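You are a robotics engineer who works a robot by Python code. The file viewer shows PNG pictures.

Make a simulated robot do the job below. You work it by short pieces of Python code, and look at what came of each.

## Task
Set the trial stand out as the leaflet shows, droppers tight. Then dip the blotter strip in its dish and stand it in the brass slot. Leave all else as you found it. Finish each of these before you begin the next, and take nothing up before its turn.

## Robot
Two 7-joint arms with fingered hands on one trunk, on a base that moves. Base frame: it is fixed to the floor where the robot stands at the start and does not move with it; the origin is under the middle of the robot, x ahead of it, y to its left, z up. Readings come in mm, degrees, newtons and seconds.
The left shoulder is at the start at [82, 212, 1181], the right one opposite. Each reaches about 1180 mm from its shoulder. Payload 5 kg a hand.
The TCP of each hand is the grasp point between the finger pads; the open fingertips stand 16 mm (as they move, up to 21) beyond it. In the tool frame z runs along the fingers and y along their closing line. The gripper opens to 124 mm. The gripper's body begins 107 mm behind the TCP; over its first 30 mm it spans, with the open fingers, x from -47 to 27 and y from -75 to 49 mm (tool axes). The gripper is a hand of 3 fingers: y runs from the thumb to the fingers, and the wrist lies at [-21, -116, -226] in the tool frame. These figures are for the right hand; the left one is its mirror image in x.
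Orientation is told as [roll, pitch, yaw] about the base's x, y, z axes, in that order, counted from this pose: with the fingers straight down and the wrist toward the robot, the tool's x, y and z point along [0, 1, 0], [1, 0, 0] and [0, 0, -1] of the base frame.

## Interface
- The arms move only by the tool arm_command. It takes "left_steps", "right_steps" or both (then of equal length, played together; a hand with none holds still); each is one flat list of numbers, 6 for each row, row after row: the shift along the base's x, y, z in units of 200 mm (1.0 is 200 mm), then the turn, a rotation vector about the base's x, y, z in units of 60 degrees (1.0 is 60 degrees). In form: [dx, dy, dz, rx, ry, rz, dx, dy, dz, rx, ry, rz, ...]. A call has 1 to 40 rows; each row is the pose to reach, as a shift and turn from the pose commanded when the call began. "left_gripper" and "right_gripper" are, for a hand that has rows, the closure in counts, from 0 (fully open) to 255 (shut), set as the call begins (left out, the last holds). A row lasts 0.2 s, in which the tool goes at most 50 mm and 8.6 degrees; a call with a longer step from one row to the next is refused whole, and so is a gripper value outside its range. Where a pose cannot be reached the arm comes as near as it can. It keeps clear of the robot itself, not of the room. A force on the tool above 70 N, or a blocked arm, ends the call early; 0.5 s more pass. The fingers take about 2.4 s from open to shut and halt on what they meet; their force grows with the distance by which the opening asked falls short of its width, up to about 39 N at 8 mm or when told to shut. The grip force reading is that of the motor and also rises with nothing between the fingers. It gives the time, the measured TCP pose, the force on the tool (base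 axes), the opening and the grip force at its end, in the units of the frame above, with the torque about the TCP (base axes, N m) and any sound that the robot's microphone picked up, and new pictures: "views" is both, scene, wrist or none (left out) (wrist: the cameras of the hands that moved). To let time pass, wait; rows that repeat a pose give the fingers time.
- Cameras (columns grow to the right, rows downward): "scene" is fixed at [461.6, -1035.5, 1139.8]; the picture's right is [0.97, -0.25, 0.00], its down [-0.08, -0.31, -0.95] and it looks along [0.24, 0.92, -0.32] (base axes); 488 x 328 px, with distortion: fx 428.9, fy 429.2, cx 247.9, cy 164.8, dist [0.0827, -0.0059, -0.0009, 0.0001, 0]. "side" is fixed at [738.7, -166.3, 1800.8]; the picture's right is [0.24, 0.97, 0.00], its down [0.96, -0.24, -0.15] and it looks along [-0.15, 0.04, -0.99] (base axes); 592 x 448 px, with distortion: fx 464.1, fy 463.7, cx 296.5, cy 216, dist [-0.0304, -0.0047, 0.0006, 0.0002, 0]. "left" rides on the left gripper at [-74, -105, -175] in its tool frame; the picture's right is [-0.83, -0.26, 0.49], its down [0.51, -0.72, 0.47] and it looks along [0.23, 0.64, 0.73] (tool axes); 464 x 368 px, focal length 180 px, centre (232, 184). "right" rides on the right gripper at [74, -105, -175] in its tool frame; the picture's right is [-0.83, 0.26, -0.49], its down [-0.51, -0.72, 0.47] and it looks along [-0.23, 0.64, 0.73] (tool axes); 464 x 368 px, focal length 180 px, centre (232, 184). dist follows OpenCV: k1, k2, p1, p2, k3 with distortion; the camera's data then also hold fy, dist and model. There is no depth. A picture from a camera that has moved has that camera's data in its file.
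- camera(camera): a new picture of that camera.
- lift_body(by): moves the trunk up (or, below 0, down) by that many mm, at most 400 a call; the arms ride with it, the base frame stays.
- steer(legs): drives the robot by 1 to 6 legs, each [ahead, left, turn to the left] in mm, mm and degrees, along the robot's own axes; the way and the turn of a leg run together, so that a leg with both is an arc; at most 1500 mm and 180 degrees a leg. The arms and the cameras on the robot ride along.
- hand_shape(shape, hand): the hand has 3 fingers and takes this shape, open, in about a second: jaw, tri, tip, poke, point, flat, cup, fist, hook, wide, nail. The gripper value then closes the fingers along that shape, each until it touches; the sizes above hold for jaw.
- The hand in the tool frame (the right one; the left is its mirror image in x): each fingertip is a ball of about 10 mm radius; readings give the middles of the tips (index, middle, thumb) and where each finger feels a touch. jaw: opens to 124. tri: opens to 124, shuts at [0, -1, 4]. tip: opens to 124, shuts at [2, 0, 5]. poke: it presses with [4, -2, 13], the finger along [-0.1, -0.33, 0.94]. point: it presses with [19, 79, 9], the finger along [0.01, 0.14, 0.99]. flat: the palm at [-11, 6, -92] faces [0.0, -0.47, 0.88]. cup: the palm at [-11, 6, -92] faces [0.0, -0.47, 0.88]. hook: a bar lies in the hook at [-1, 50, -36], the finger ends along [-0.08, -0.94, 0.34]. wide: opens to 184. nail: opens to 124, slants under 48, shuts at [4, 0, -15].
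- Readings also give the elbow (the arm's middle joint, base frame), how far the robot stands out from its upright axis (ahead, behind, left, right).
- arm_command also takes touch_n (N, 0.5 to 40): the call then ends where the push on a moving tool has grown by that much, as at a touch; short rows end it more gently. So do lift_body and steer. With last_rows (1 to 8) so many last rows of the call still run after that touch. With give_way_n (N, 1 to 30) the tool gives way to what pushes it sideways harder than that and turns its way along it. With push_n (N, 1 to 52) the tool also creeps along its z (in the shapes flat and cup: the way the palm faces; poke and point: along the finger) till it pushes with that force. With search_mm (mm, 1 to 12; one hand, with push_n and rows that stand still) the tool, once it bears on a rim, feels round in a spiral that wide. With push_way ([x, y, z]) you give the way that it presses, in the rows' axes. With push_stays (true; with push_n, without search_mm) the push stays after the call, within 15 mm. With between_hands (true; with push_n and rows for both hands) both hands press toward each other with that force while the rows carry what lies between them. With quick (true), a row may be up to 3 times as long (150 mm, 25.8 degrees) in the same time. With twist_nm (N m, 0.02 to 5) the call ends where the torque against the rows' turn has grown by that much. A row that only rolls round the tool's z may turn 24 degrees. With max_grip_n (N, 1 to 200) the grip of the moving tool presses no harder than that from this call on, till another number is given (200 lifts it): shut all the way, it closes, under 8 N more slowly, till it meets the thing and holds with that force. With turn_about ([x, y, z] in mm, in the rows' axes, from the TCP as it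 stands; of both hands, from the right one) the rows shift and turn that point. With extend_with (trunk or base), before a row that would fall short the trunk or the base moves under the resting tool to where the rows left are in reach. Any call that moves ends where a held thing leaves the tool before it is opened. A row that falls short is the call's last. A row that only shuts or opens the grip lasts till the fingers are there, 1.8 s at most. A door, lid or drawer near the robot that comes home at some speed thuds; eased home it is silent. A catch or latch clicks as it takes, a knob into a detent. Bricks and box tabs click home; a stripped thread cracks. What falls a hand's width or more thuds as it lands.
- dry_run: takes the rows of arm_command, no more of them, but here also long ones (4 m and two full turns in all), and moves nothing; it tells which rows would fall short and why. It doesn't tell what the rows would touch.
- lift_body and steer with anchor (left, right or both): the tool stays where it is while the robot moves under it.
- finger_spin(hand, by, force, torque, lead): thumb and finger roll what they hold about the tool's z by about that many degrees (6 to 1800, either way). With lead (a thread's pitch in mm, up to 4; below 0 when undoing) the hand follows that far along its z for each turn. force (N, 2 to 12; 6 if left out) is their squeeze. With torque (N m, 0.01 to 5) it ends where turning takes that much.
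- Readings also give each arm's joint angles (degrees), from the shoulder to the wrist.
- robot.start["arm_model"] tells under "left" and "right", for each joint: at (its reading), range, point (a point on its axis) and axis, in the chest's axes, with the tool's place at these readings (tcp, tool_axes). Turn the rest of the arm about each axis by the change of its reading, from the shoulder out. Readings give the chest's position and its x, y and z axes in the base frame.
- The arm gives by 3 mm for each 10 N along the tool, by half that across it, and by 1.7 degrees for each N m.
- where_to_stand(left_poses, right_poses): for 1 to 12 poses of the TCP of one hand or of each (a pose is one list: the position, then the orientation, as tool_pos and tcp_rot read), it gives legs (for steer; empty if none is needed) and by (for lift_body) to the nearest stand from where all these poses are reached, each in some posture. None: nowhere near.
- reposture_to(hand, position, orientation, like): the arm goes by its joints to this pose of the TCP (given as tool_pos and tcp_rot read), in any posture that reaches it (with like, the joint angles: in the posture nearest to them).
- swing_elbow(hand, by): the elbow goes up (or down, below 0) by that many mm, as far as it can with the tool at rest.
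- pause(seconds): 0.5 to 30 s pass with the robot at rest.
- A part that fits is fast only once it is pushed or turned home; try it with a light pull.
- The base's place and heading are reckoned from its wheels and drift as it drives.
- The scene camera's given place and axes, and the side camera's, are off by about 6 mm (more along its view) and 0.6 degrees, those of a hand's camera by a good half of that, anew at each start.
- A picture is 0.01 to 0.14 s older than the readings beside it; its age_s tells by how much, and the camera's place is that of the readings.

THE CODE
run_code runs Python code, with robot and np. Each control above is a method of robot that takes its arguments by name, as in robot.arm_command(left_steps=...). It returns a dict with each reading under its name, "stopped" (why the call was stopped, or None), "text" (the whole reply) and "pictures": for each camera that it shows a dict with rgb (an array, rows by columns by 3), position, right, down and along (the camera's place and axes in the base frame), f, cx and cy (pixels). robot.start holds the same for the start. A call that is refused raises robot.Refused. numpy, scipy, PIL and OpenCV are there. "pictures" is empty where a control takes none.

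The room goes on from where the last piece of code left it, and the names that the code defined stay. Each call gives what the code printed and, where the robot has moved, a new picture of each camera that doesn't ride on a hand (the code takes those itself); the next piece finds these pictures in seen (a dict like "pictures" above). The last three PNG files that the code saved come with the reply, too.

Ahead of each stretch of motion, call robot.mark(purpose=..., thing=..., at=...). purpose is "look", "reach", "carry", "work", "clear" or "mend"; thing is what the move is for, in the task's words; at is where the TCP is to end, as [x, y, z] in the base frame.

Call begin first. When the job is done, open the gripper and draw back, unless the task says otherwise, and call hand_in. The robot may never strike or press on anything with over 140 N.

Request:
begin()

```text
The code runs in /workdir/runs/start0.
clock: 0.0
left_tool_pos: [742.9, -15.4, 922.1]
left_tcp_rot: [0.1, 0.0, 0.0]
left_wrist_force: [-0.8, 0.7, -0.1]
left_torque: [-0.01, -0.01, -0.02]
left_finger_gap: 123.6
left_finger_force: 0.1
left_shape: jaw
left_fingertips: [[-8.5, 71.1, 4.0], [15.6, 71.3, 5.2], [-0.3, -72.4, 1.6]]
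left_joint angles: [73.5, 8.6, -34.4, 110.6, 10.7, -109.9, 37.7]
left_elbow: [427.4, 261.0, 849.9]
right_tool_pos: [445.5, -531.2, 950.8]
right_tcp_rot: [0.1, 0.0, -0.1]
right_wrist_force: [-0.8, 0.4, -0.2]
right_torque: [-0.02, -0.01, 0.01]
right_finger_gap: 123.5
right_finger_force: 0.0
right_shape: jaw
right_fingertips: [[9.3, 71.5, 3.8], [-16.2, 70.4, 5.1], [-0.2, -71.9, 2.1]]
right_joint angles: [41.0, 138.1, -49.5, 134.8, 32.8, -4.0, 86.2]
right_elbow: [48.5, -552.7, 1520.1]
trunk travel left (down, up): [-376.0, 188.0]
robot x, y, heading: [-0.6, 0.0, -0.0]
stands out: [839.0, 278.0, 343.0, 647.0]
chest position: [66.1, -0.6, 1190.6]
chest axes: [[0.8555, 0.0, -0.5178], [0.0, 1.0, 0.0], [0.5178, 0.0, 0.8555]]
at 0 s; pictures: scene, side
```

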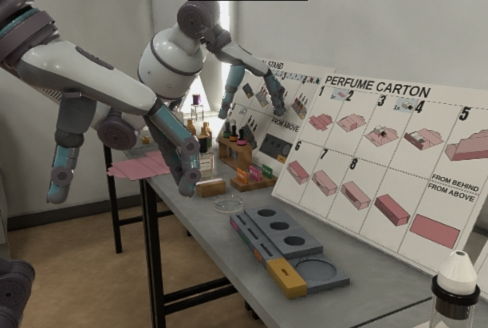

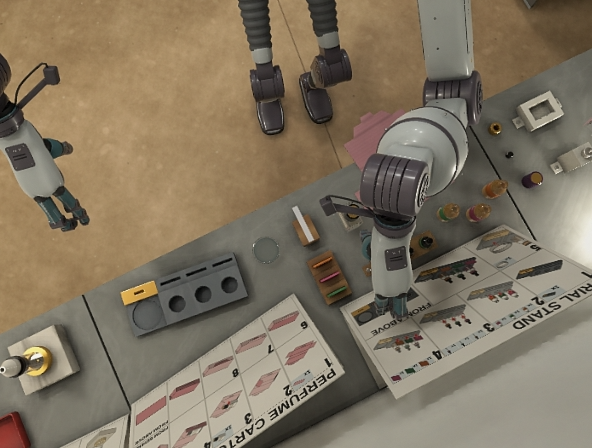

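```python
from PIL import Image
import numpy as np, json
def save(pic,name,s=1,crop=None):
    im=Image.fromarray(np.asarray(pic['rgb']).astype(np.uint8))
    if crop: im=im.crop(crop)
    im=im.resize((int(im.width*s),int(im.height*s)),Image.LANCZOS)
    im.save(name)
print(robot.start.keys())
P={}
for c in ['scene','side','left','right']:
    r=robot.camera(camera=c)
    P[c]=r['pictures'][c]
    print(c,{k:v for k,v in P[c].items() if k!='rgb'})
save(P['left'],'left.png',2.5);save(P['right'],'right.png',2.5);save(P['side'],'side.png',2.5)
print(robot.start['arm_model'])
```

```text
dict_keys(['stopped', 'text', 'clock', 'left_tool_pos', 'left_tcp_rot', 'left_wrist_force', 'left_torque', 'left_finger_gap', 'left_finger_force', 'left_shape', 'left_fingertips', 'left_joint angles', 'left_elbow', 'right_tool_pos', 'right_tcp_rot', 'right_wrist_force', 'right_torque', 'right_finger_gap', 'right_finger_force', 'right_shape', 'right_fingertips', 'right_joint angles', 'right_elbow', 'trunk travel left (down, up)', 'robot x, y, heading', 'stands out', 'chest position', 'chest axes', 'pictures', 'arm_model'])
scene {'position': array([  461.6, -1035.5,  1139.8]), 'right': array([ 0.9684, -0.2496,  0.    ]), 'down': array([-0.0809, -0.3137, -0.9461]), 'along': array([ 0.2361,  0.9161, -0.324 ]), 'f': 428.9, 'cx': 247.9, 'cy': 164.8, 'fy': 429.2, 'dist': array([ 0.0827, -0.0059, -0.0009,  0.0001,  0.    ]), 'model': 'radial', 'age_s': 0.111}
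side {'position': array([ 738.7, -166.3, 1800.8]), 'right': array([0.2401, 0.9708, 0.    ]), 'down': array([ 0.9591, -0.2372, -0.1542]), 'along': array([-0.1497,  0.037 , -0.988 ]), 'f': 464.1, 'cx': 296.5, 'cy': 216.0, 'fy': 463.7, 'dist': array([-0.0304, -0.0047,  0.0006,  0.0002,  0.    ]), 'model': 'radial', 'age_s': 0.114}
left {'position': array([ 637.4,  -88.1, 1097.3]), 'right': array([-0.2606, -0.8302, -0.4928]), 'down': array([-0.7228,  0.5062, -0.4704]), 'along': array([ 0.64  ,  0.2336, -0.732 ]), 'f': 180.1, 'cx': 232.0, 'cy': 184.0, 'age_s': 0.124}
right {'position': array([ 341.8, -457.7, 1126.3]), 'right': array([ 0.2609, -0.8303,  0.4924]), 'down': array([-0.7232, -0.5059, -0.47  ]), 'along': array([ 0.6394, -0.2335, -0.7326]), 'f': 180.1, 'cx': 232.0, 'cy': 184.0, 'age_s': 0.116}
{'left': {'at': [73.47, 8.59, -34.41, 110.6, 10.7, -109.86, 37.74], 'range': [[-66.0, 170.0], [-23.0, 147.0], [-147.0, 147.0], [2.0, 144.0], [-164.0, 164.0], [-115.0, 115.0], [-172.0, 172.0]], 'point': [[20.0, 127.9, 0.0], [20.0, 211.7, 0.0], [156.0, 233.2, -40.4], [484.8, 263.1, -107.0], [515.3, 179.7, 8.7], [503.8, 6.9, 254.0], [554.9, 6.9, 233.5]], 'axis': [[0.0, -1.0, 0.0], [0.2844, 0.0, 0.9587], [-0.9479, -0.1494, 0.2813], [-0.0426, -0.8158, -0.5768], [0.0381, 0.5755, -0.8169], [-0.2273, -0.7911, -0.568], [-0.9282, -0.0005, 0.3722]], 'slides': [False, False, False, False, False, False, False], 'tcp': [719.6, -14.3, 120.9], 'tool_axes': [[-0.0006, 1.0, -0.0002], [0.8558, 0.0007, 0.5173], [0.5173, 0.0002, -0.8558]]}, 'right': {'at': [41.05, 138.12, -49.55, 134.82, 32.82, -3.97, 86.18], 'range': [[-66.0, 170.0], [-23.0, 147.0], [-147.0, 147.0], [2.0, 144.0], [-164.0, 164.0], [-115.0, 115.0], [-172.0, 172.0]], 'point': [[20.0, -128.0, 0.0], [20.0, -211.7, 0.0], [-50.2, -307.6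, 80.6], [-184.4, -551.5, 270.2], [-44.8, -573.1, 233.9], [234.0, -552.5, 124.2], [285.1, -552.5, 103.9]], 'axis': [[0.0, -1.0, 0.0], [-0.7542, 0.0, -0.6567], [-0.4889, -0.6676, 0.5615], [0.2894, 0.4831, 0.8264], [0.9283, 0.0687, -0.3653], [0.3696, -0.0672, 0.9267], [0.9288, -0.0003, -0.3705]], 'slides': [False, False, False, False, False, False, False], 'tcp': [450.0, -531.2, -8.5], 'tool_axes': [[0.0005, 1.0, 0.0004], [0.8549, -0.0006, 0.5188], [0.5188, 0.0, -0.8549]]}}
at 0 s; pictures: left.png, right.png, side.png
```

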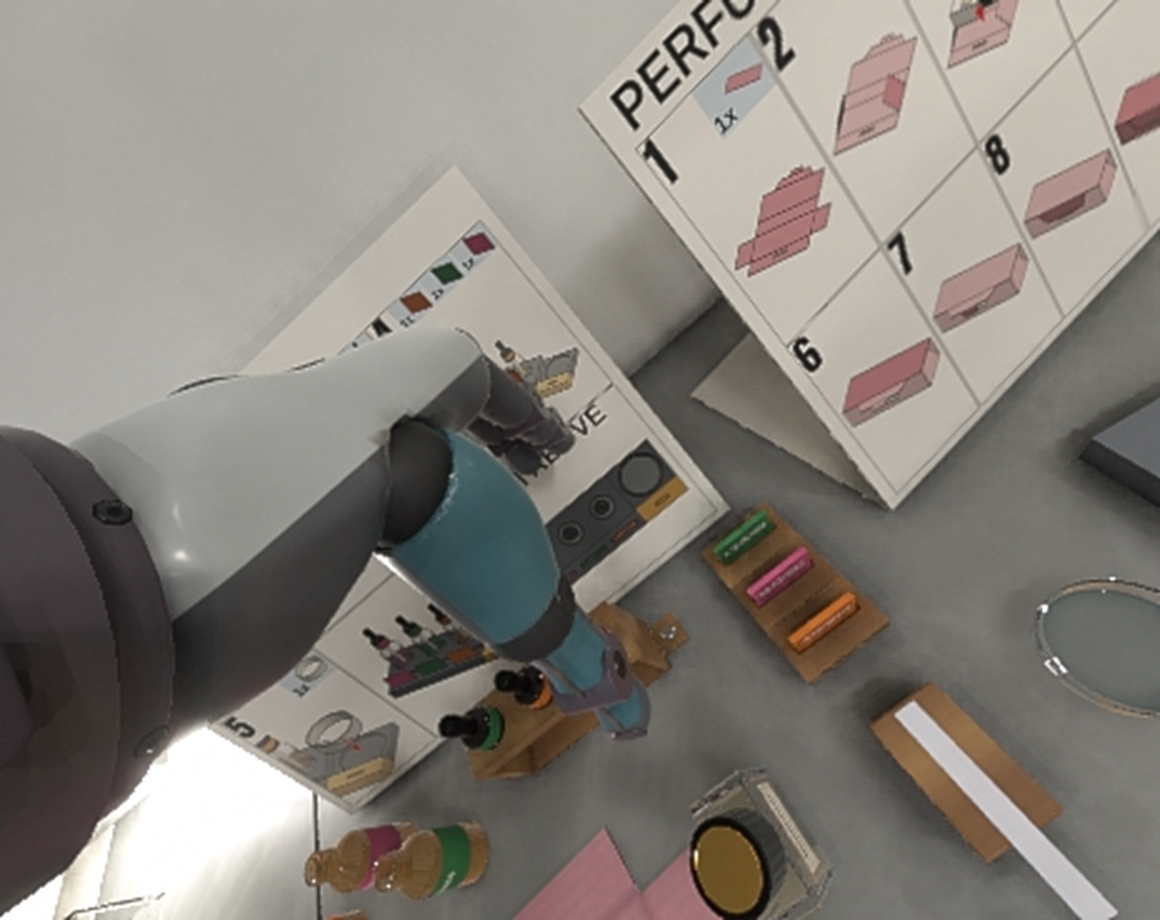

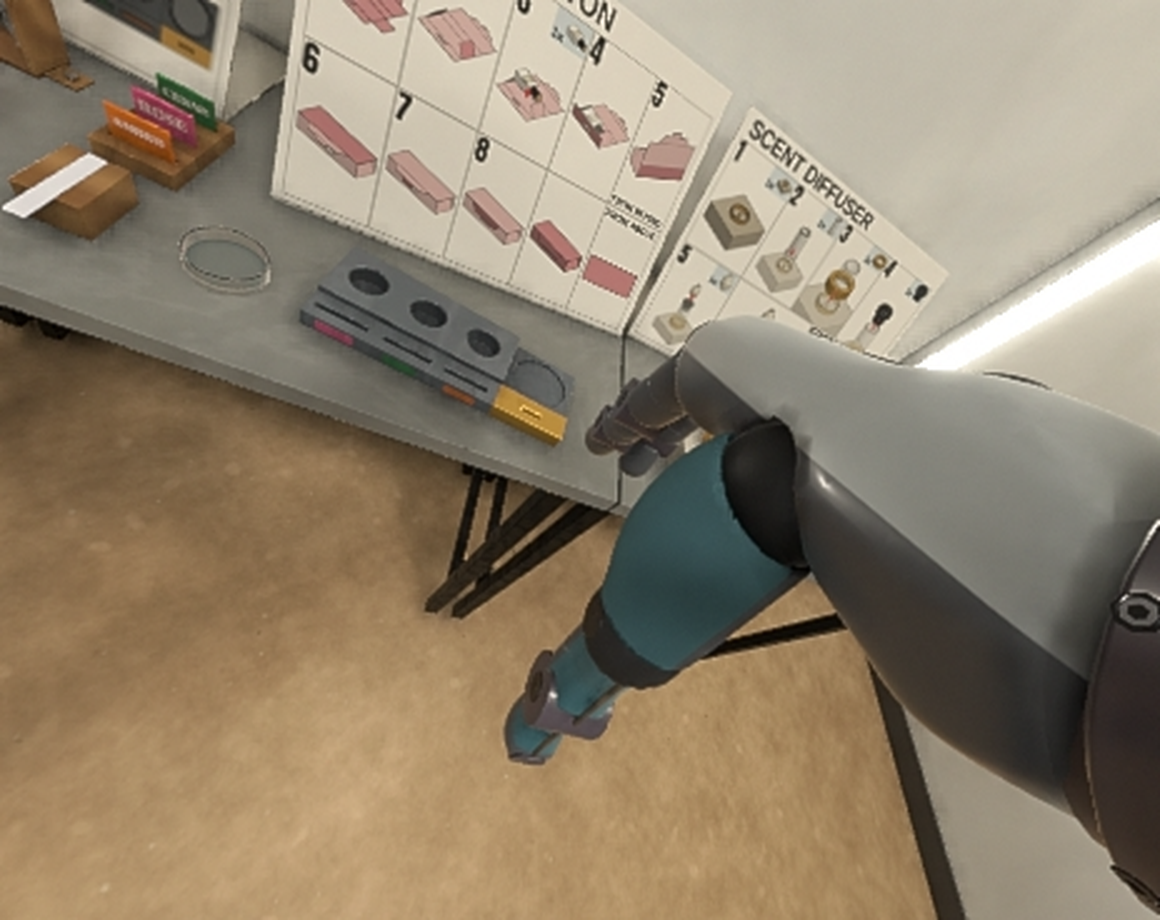

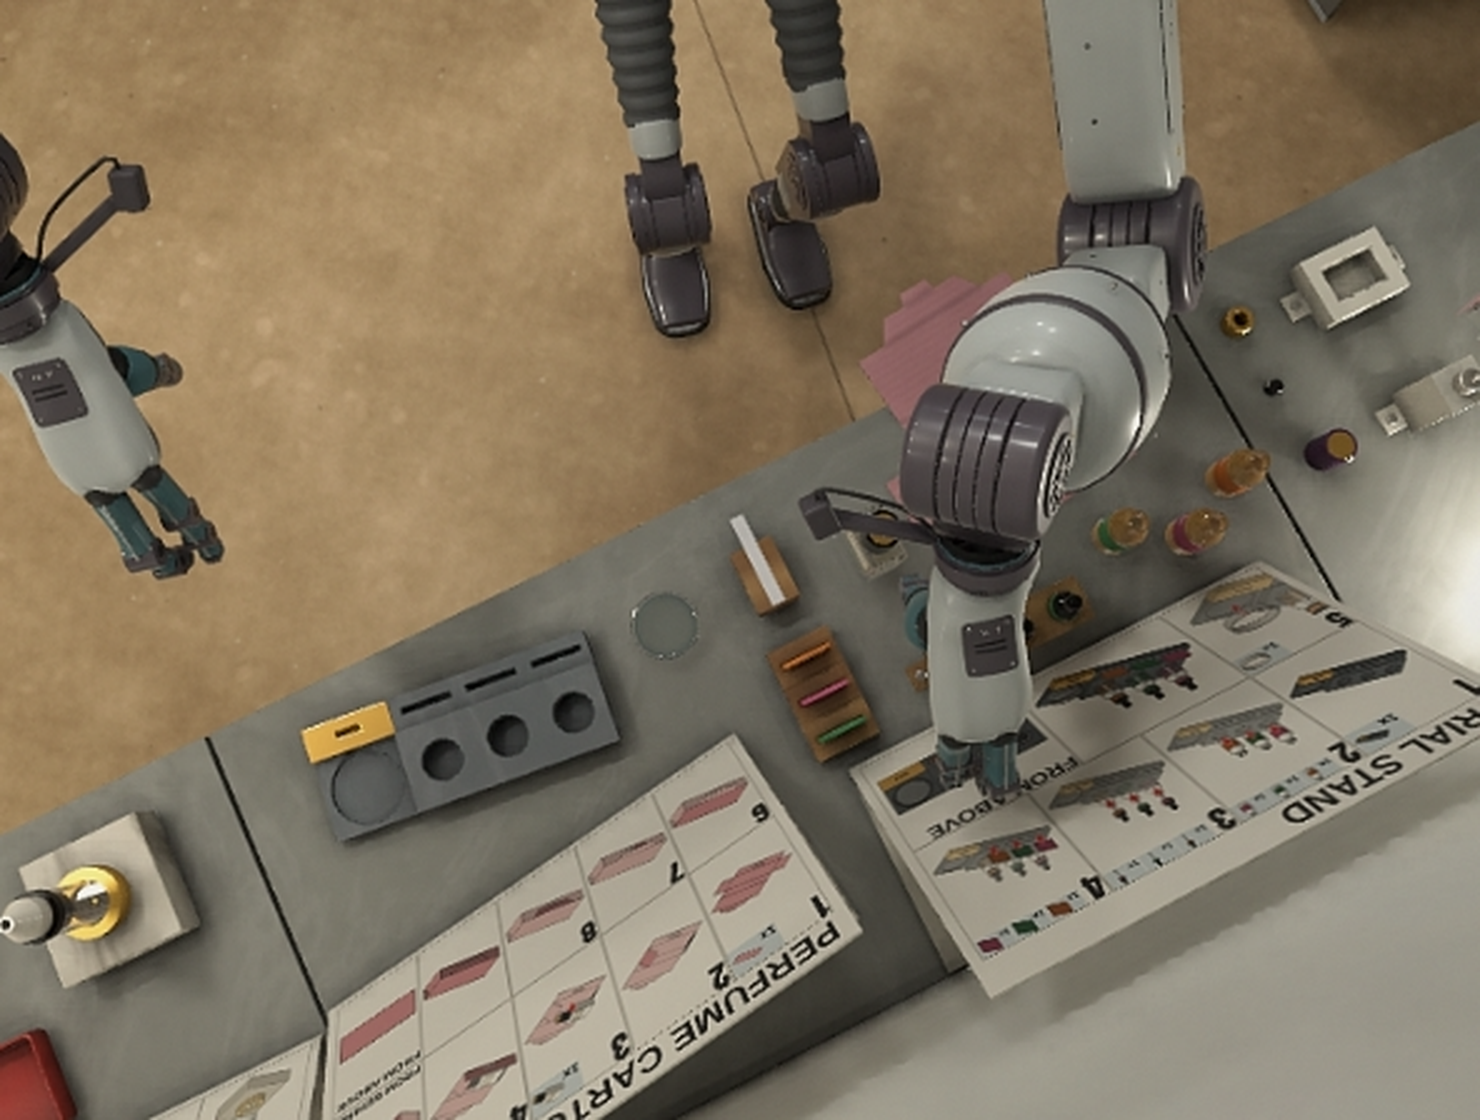

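```python
im=Image.fromarray(P['side']['rgb']).crop((330,210,592,410)).rotate(180).resize((262*6,200*6),Image.LANCZOS); im.save('a.png')
save(P['scene'],'b.png',6,(100,50,360,310))
save(P['left'],'c.png',6,(70,60,330,368))
```

```text
at 0 s; pictures: a.png, b.png, c.png
```

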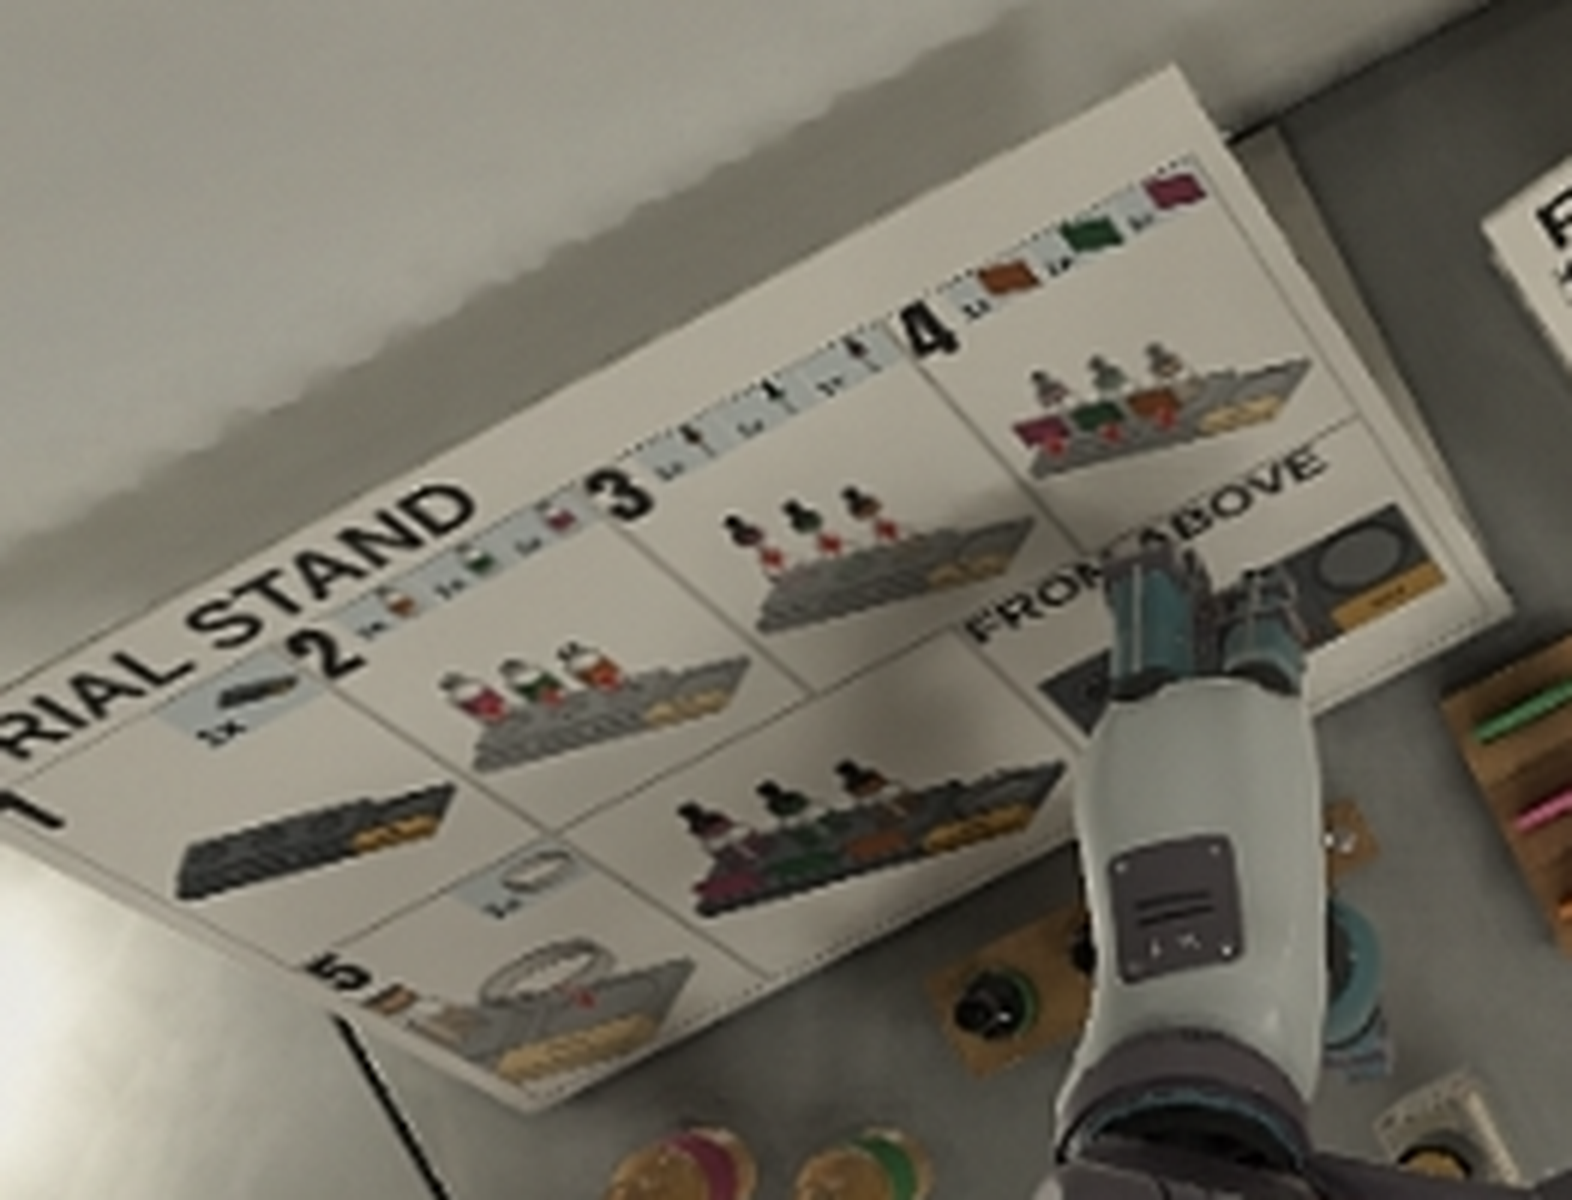

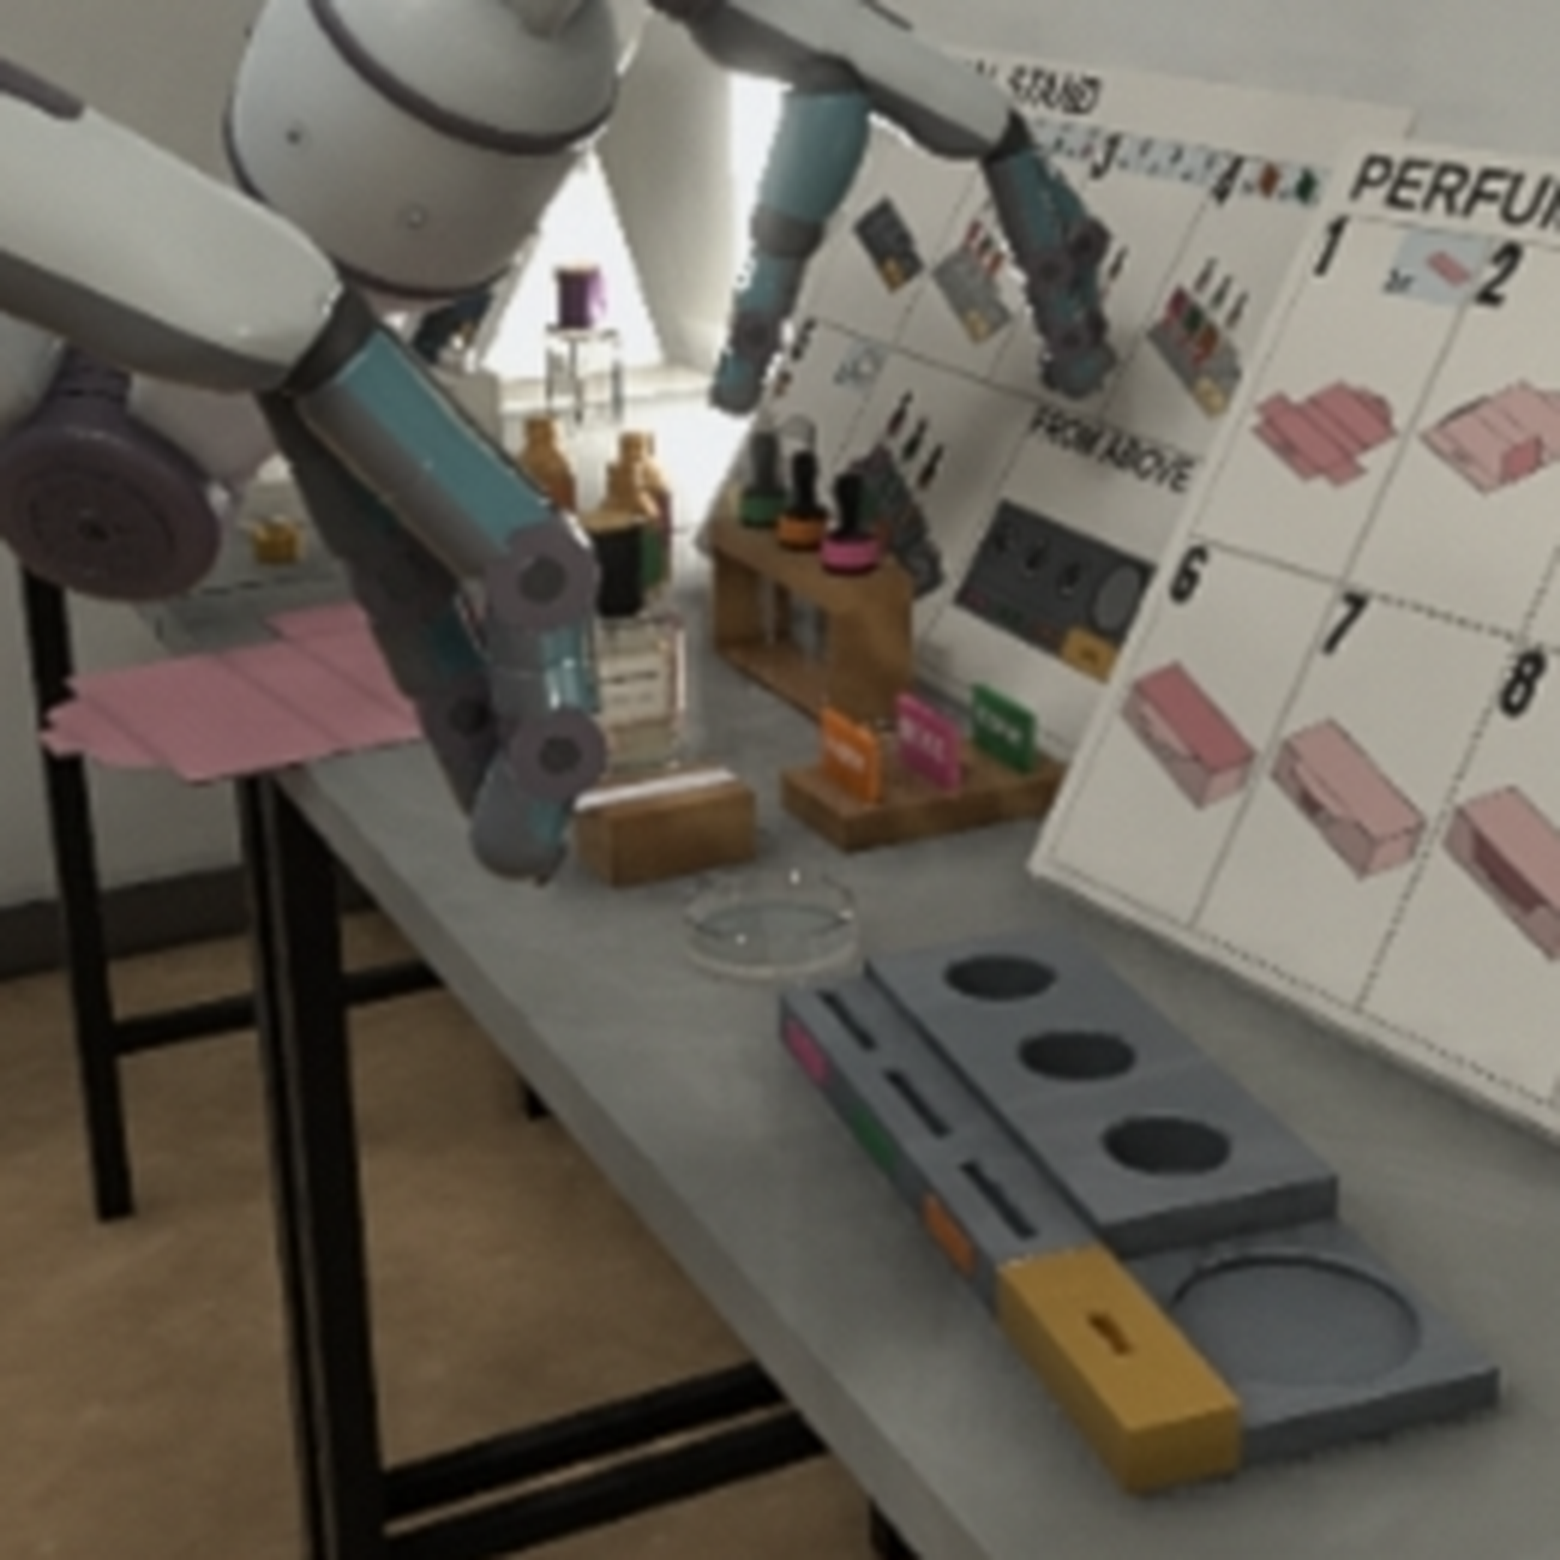

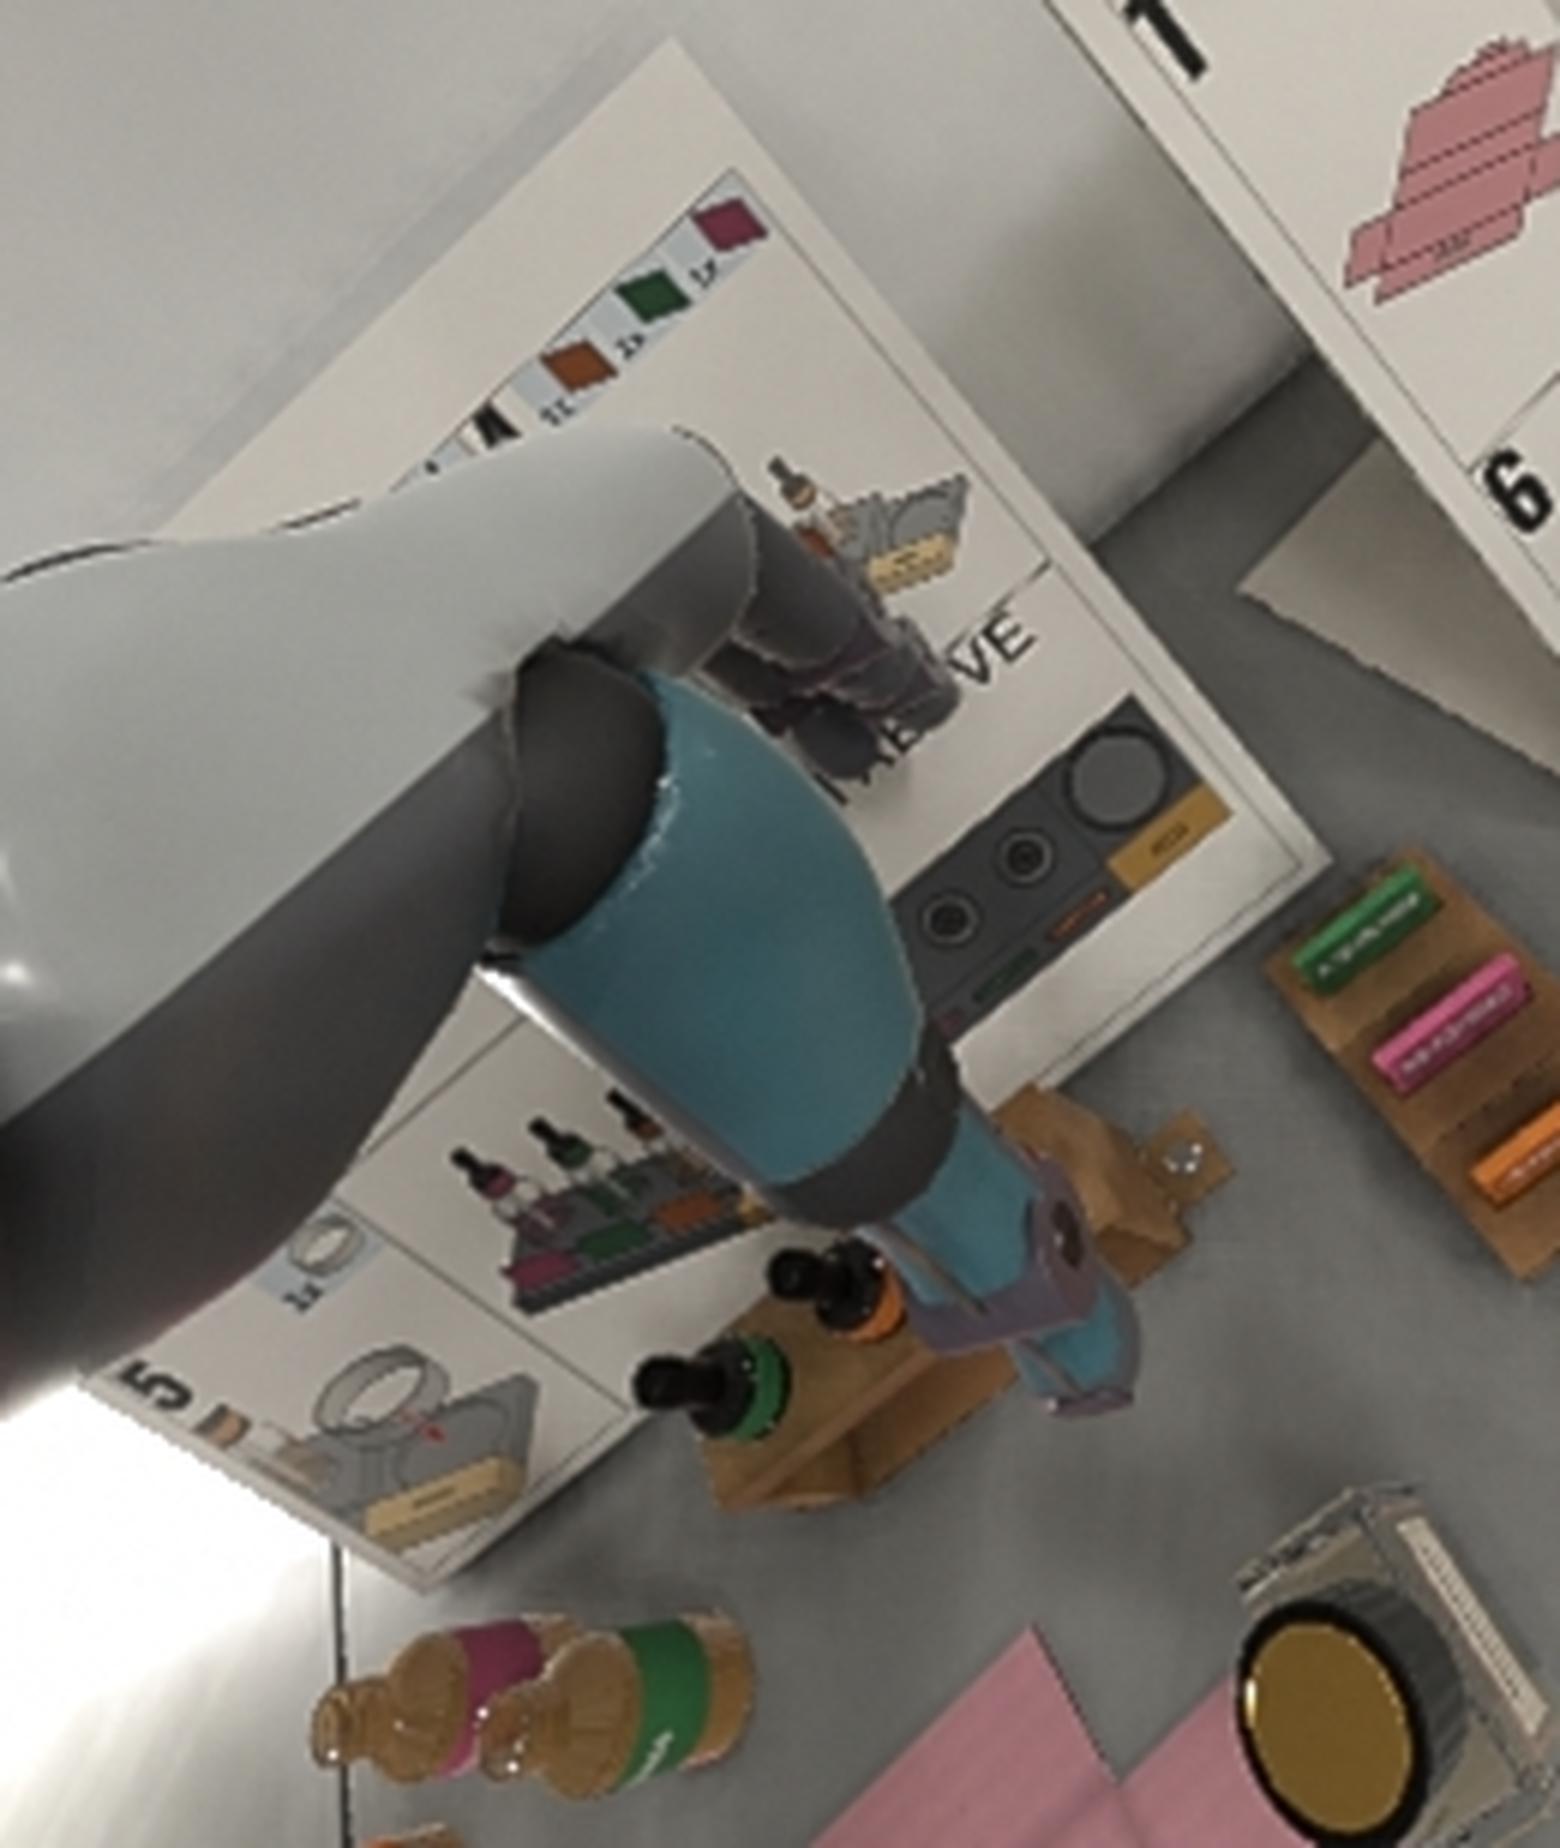

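```python
import cv2
from scipy.spatial.transform import Rotation as Rot
from PIL import ImageDraw
def K(p): return np.array([[p['f'],0,p['cx']],[0,p.get('fy',p['f']),p['cy']],[0,0,1.]])
def D(p): return np.array(p.get('dist',np.zeros(5)),float)
def RC(p):
    M=np.array([p['right'],p['down'],p['along']],float).T
    u,s,vt=np.linalg.svd(M); return u@vt
def ray(p,uv):
    n=cv2.undistortPoints(np.array([[uv]],float),K(p),D(p))[0,0]
    d=RC(p)@np.array([n[0],n[1],1.]); return np.array(p['position'],float),d/np.linalg.norm(d)
def onz(p,uv,z):
    o,d=ray(p,uv); return o+d*(z-o[2])/d[2]
def proj(p,X):
    X=np.atleast_2d(np.array(X,float)); c=(X-np.array(p['position']))@RC(p)
    return cv2.projectPoints(c,np.zeros(3),np.zeros(3),K(p),D(p))[0].reshape(-1,2)
def tri(obs):
    A=np.zeros((3,3));b=np.zeros(3);rs=[ray(p,uv) for p,uv in obs]
    for o,d in rs:
        M=np.eye(3)-np.outer(d,d);A+=M;b+=M@o
    X=np.linalg.solve(A,b)
    return X,[round(float(np.linalg.norm(np.cross(X-o,d))),1) for o,d in rs]
def zoom(p,name,box,s=8,pts=None,grid=10,lines=None):
    x0,y0,x1,y1=box
    im=Image.fromarray(np.asarray(p['rgb']).astype(np.uint8)).crop(box).resize(((x1-x0)*s,(y1-y0)*s),Image.BICUBIC)
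    d=ImageDraw.Draw(im)
    f=lambda u,v:((u-x0+.5)*s,(v-y0+.5)*s)
    if grid:
        for u in range((x0//grid+1)*grid,x1,grid):
            a=f(u,0)[0]; d.line([a,0,a,8],fill=(255,255,0)); d.text((a+2,8),str(u),fill=(255,255,0))
            for v in range((y0//grid+1)*grid,y1,grid):
                b=f(u,v)[1]; d.ellipse([a-1,b-1,a+1,b+1],fill=(0,255,255))
        for v in range((y0//grid+1)*grid,y1,grid):
            b=f(0,v)[1]; d.line([0,b,8,b],fill=(255,255,0)); d.text((10,b-5),str(v),fill=(255,255,0))
    if pts is not None:
        for u,v in pts:
            a,b=f(u,v); d.line([a-5,b,a+5,b],fill=(255,0,0)); d.line([a,b-5,a,b+5],fill=(255,0,0))
    if lines is not None:
        for L in lines:
            d.line([f(u,v) for u,v in L],fill=(255,0,0))
    im.save(name)
P0=dict(P)
zoom(P['side'],'a.png',(110,230,290,350),8)
zoom(P['scene'],'b.png',(200,185,360,305),9)
zoom(P['right'],'c.png',(110,90,240,190),11)
```

```text
at 0 s; pictures: a.png, b.png, c.png
```

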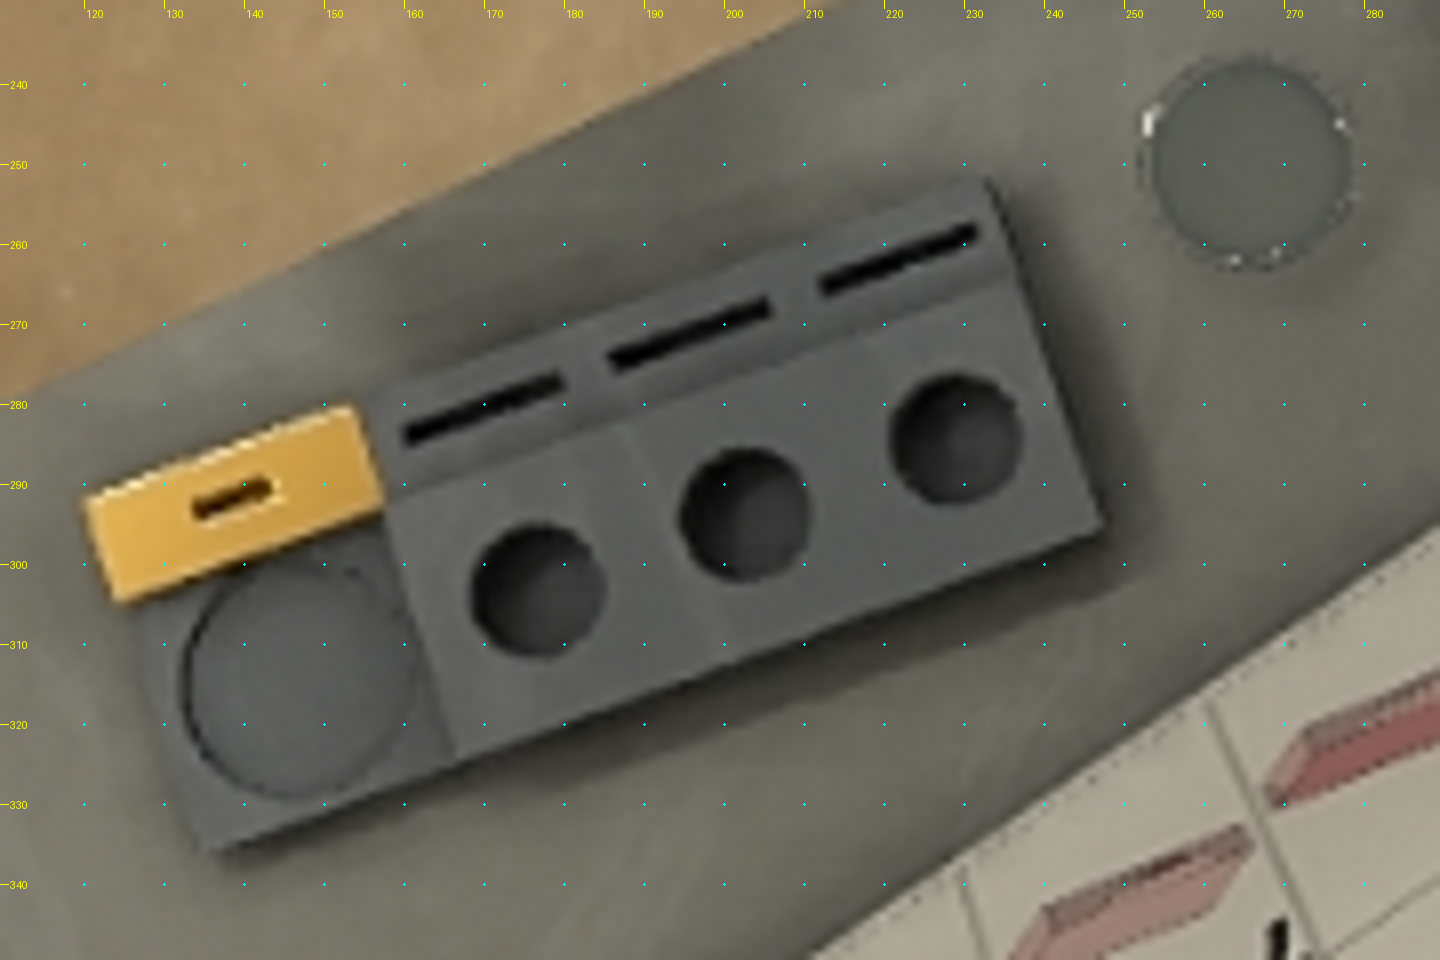

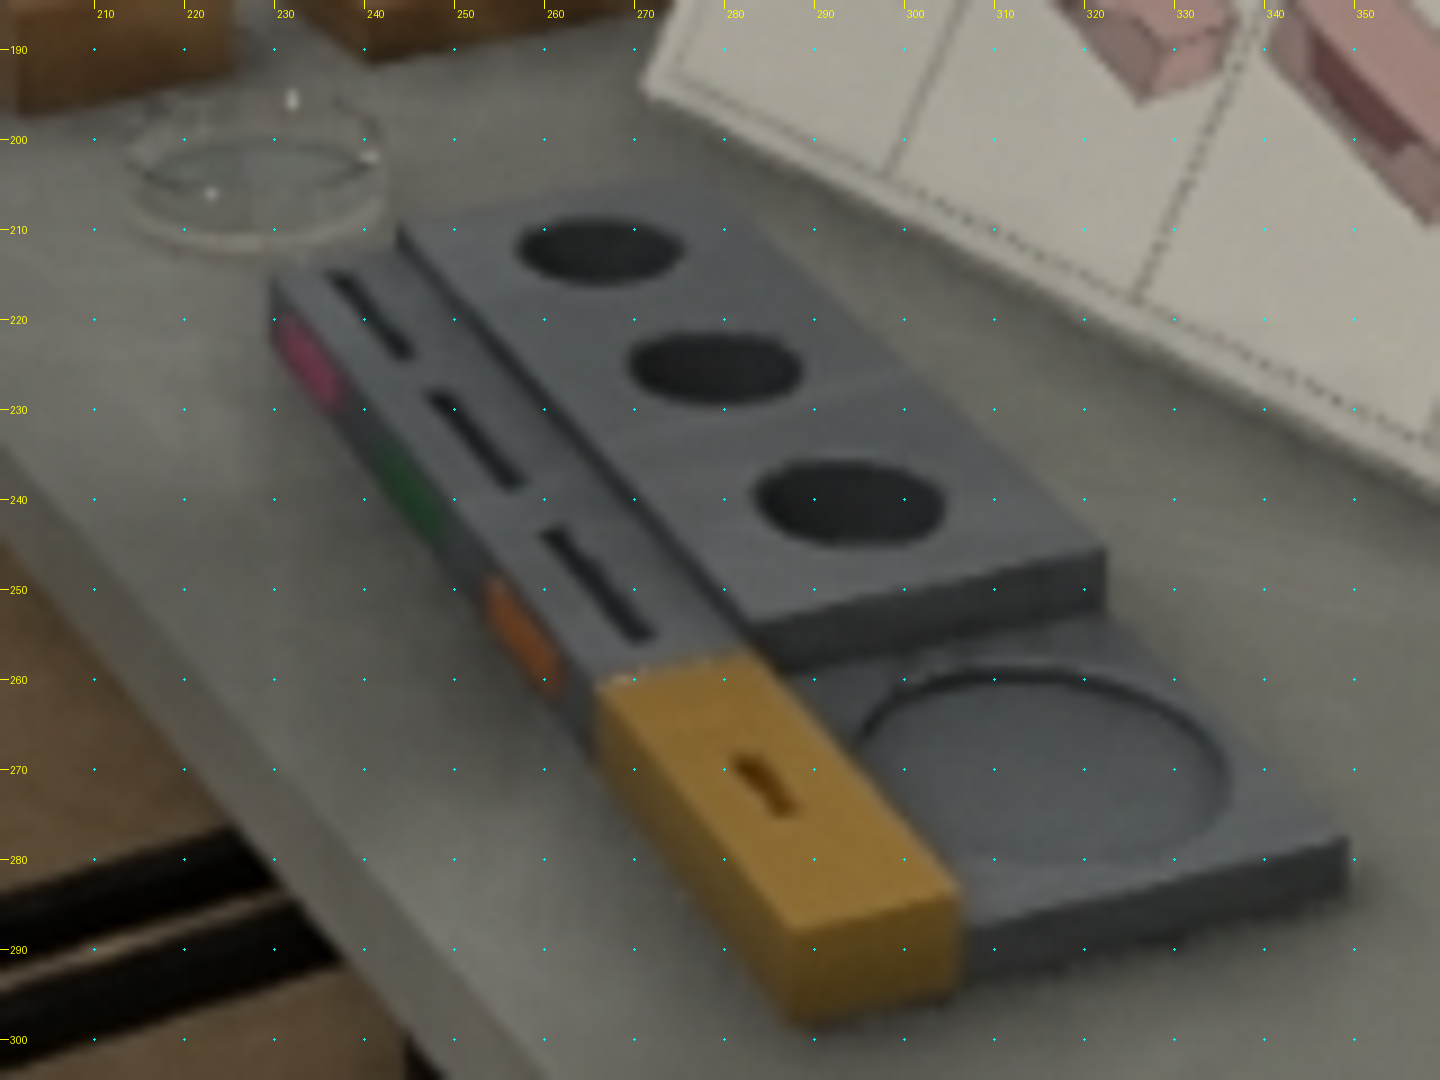

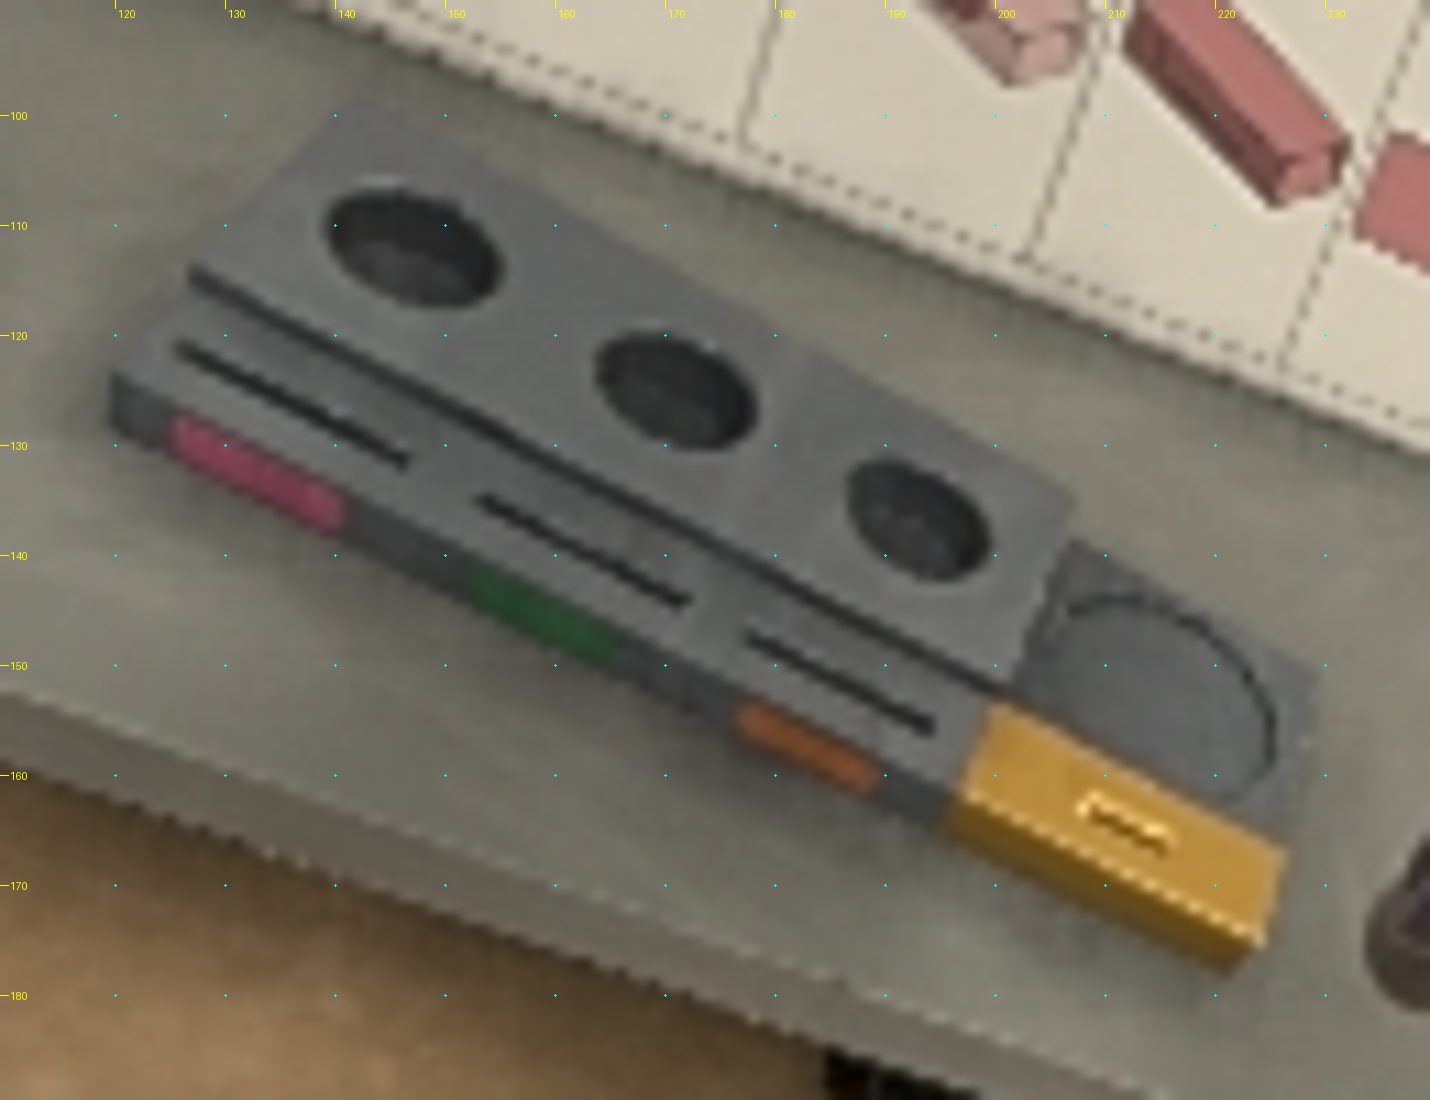

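```python
def zp(box,s,x,y): return (box[0]+x/s-.5, box[1]+y/s-.5)
A=lambda x,y:(P0['side'],zp((110,230),8,x,y))
B=lambda x,y:(P0['scene'],zp((200,185),9,x,y))
C=lambda x,y:(P0['right'],zp((110,90),11,x,y))
obs0={
'wP':[A(955,439),B(600,251),C(414,248)],
'wG':[A(745,515),B(715,368),C(676,390)],
'wO':[A(538,591),B(849,503),C(918,520)],
'sP':[A(899,260),B(371,315),C(293,405)],
'sG':[A(691,335),B(476,440),C(583,551)],
'sO':[A(484,409),B(598,584),C(840,683)],
'sB':[A(232,499),B(763,785),C(1127,824)],
'bc1':[A(82,499),B(792,930),C(1262,946)],
'bc2':[A(116,604),B(962,890),C(1288,850)],
'bc3':[A(352,404),B(598,684),C(960,792)],
'topc':[A(458,762),B(1106,545),C(1078,497)],
'lowc':[A(200,856),B(1350,836),C(1322,672)],
}
for k,o in obs0.items(): print(k,*tri(o), tri(o[:2])[0].round(1))
zoom(P['side'],'a.png',(240,190,400,320),9)
zoom(P['scene'],'b.png',(170,100,290,220),11)
zoom(P['left'],'c.png',(260,180,464,368),7)
```

```text
wP [ 692.05830951 -303.73751206  783.31331747] [4.5, 6.3, 5.1] [ 691. -306.  780.]
wG [ 698.59559457 -363.49325635  783.64635361] [4.3, 6.3, 5.0] [ 697.3 -365.8  780.5]
wO [ 705.55841622 -422.75789225  783.61557156] [3.6, 6.3, 4.8] [ 704.1 -424.7  780.5]
sP [ 640.12313689 -309.04548198  776.65029841] [4.6, 6.6, 5.2] [ 638.8 -311.4  773.4]
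sG [ 647.07710299 -369.53524591  776.9233932 ] [3.9, 6.5, 4.8] [ 645.6 -371.5  773.8]
sO [ 653.93624082 -429.00665904  776.74945998] [3.4, 5.9, 4.7] [ 652.4 -431.1  774. ]
sB [ 661.71947205 -500.77315179  778.07600027] [3.2, 6.4, 5.1] [ 659.8 -503.   775.2]
bc1 [ 651.99324328 -541.65590676  778.06747479] [2.6, 5.7, 4.1] [ 650.4 -543.1  775.6]
bc2 [ 682.25719389 -537.91737635  778.68740595] [2.3, 6.2, 4.8] [ 680.5 -539.3  775.5]
bc3 [ 643.85384039 -463.84549788  777.69627604] [3.5, 6.2, 4.7] [ 642.2 -465.9  775.1]
topc [ 744.67964133 -451.74391843  784.9374496 ] [4.2, 5.9, 4.6] [ 743.4 -454.2  782.5]
lowc [ 753.92043239 -529.70487713  772.275265  ] [2.7, 5.6, 4.8] [ 752.4 -531.7  769.4]
at 0 s; pictures: a.png, b.png, c.png
```

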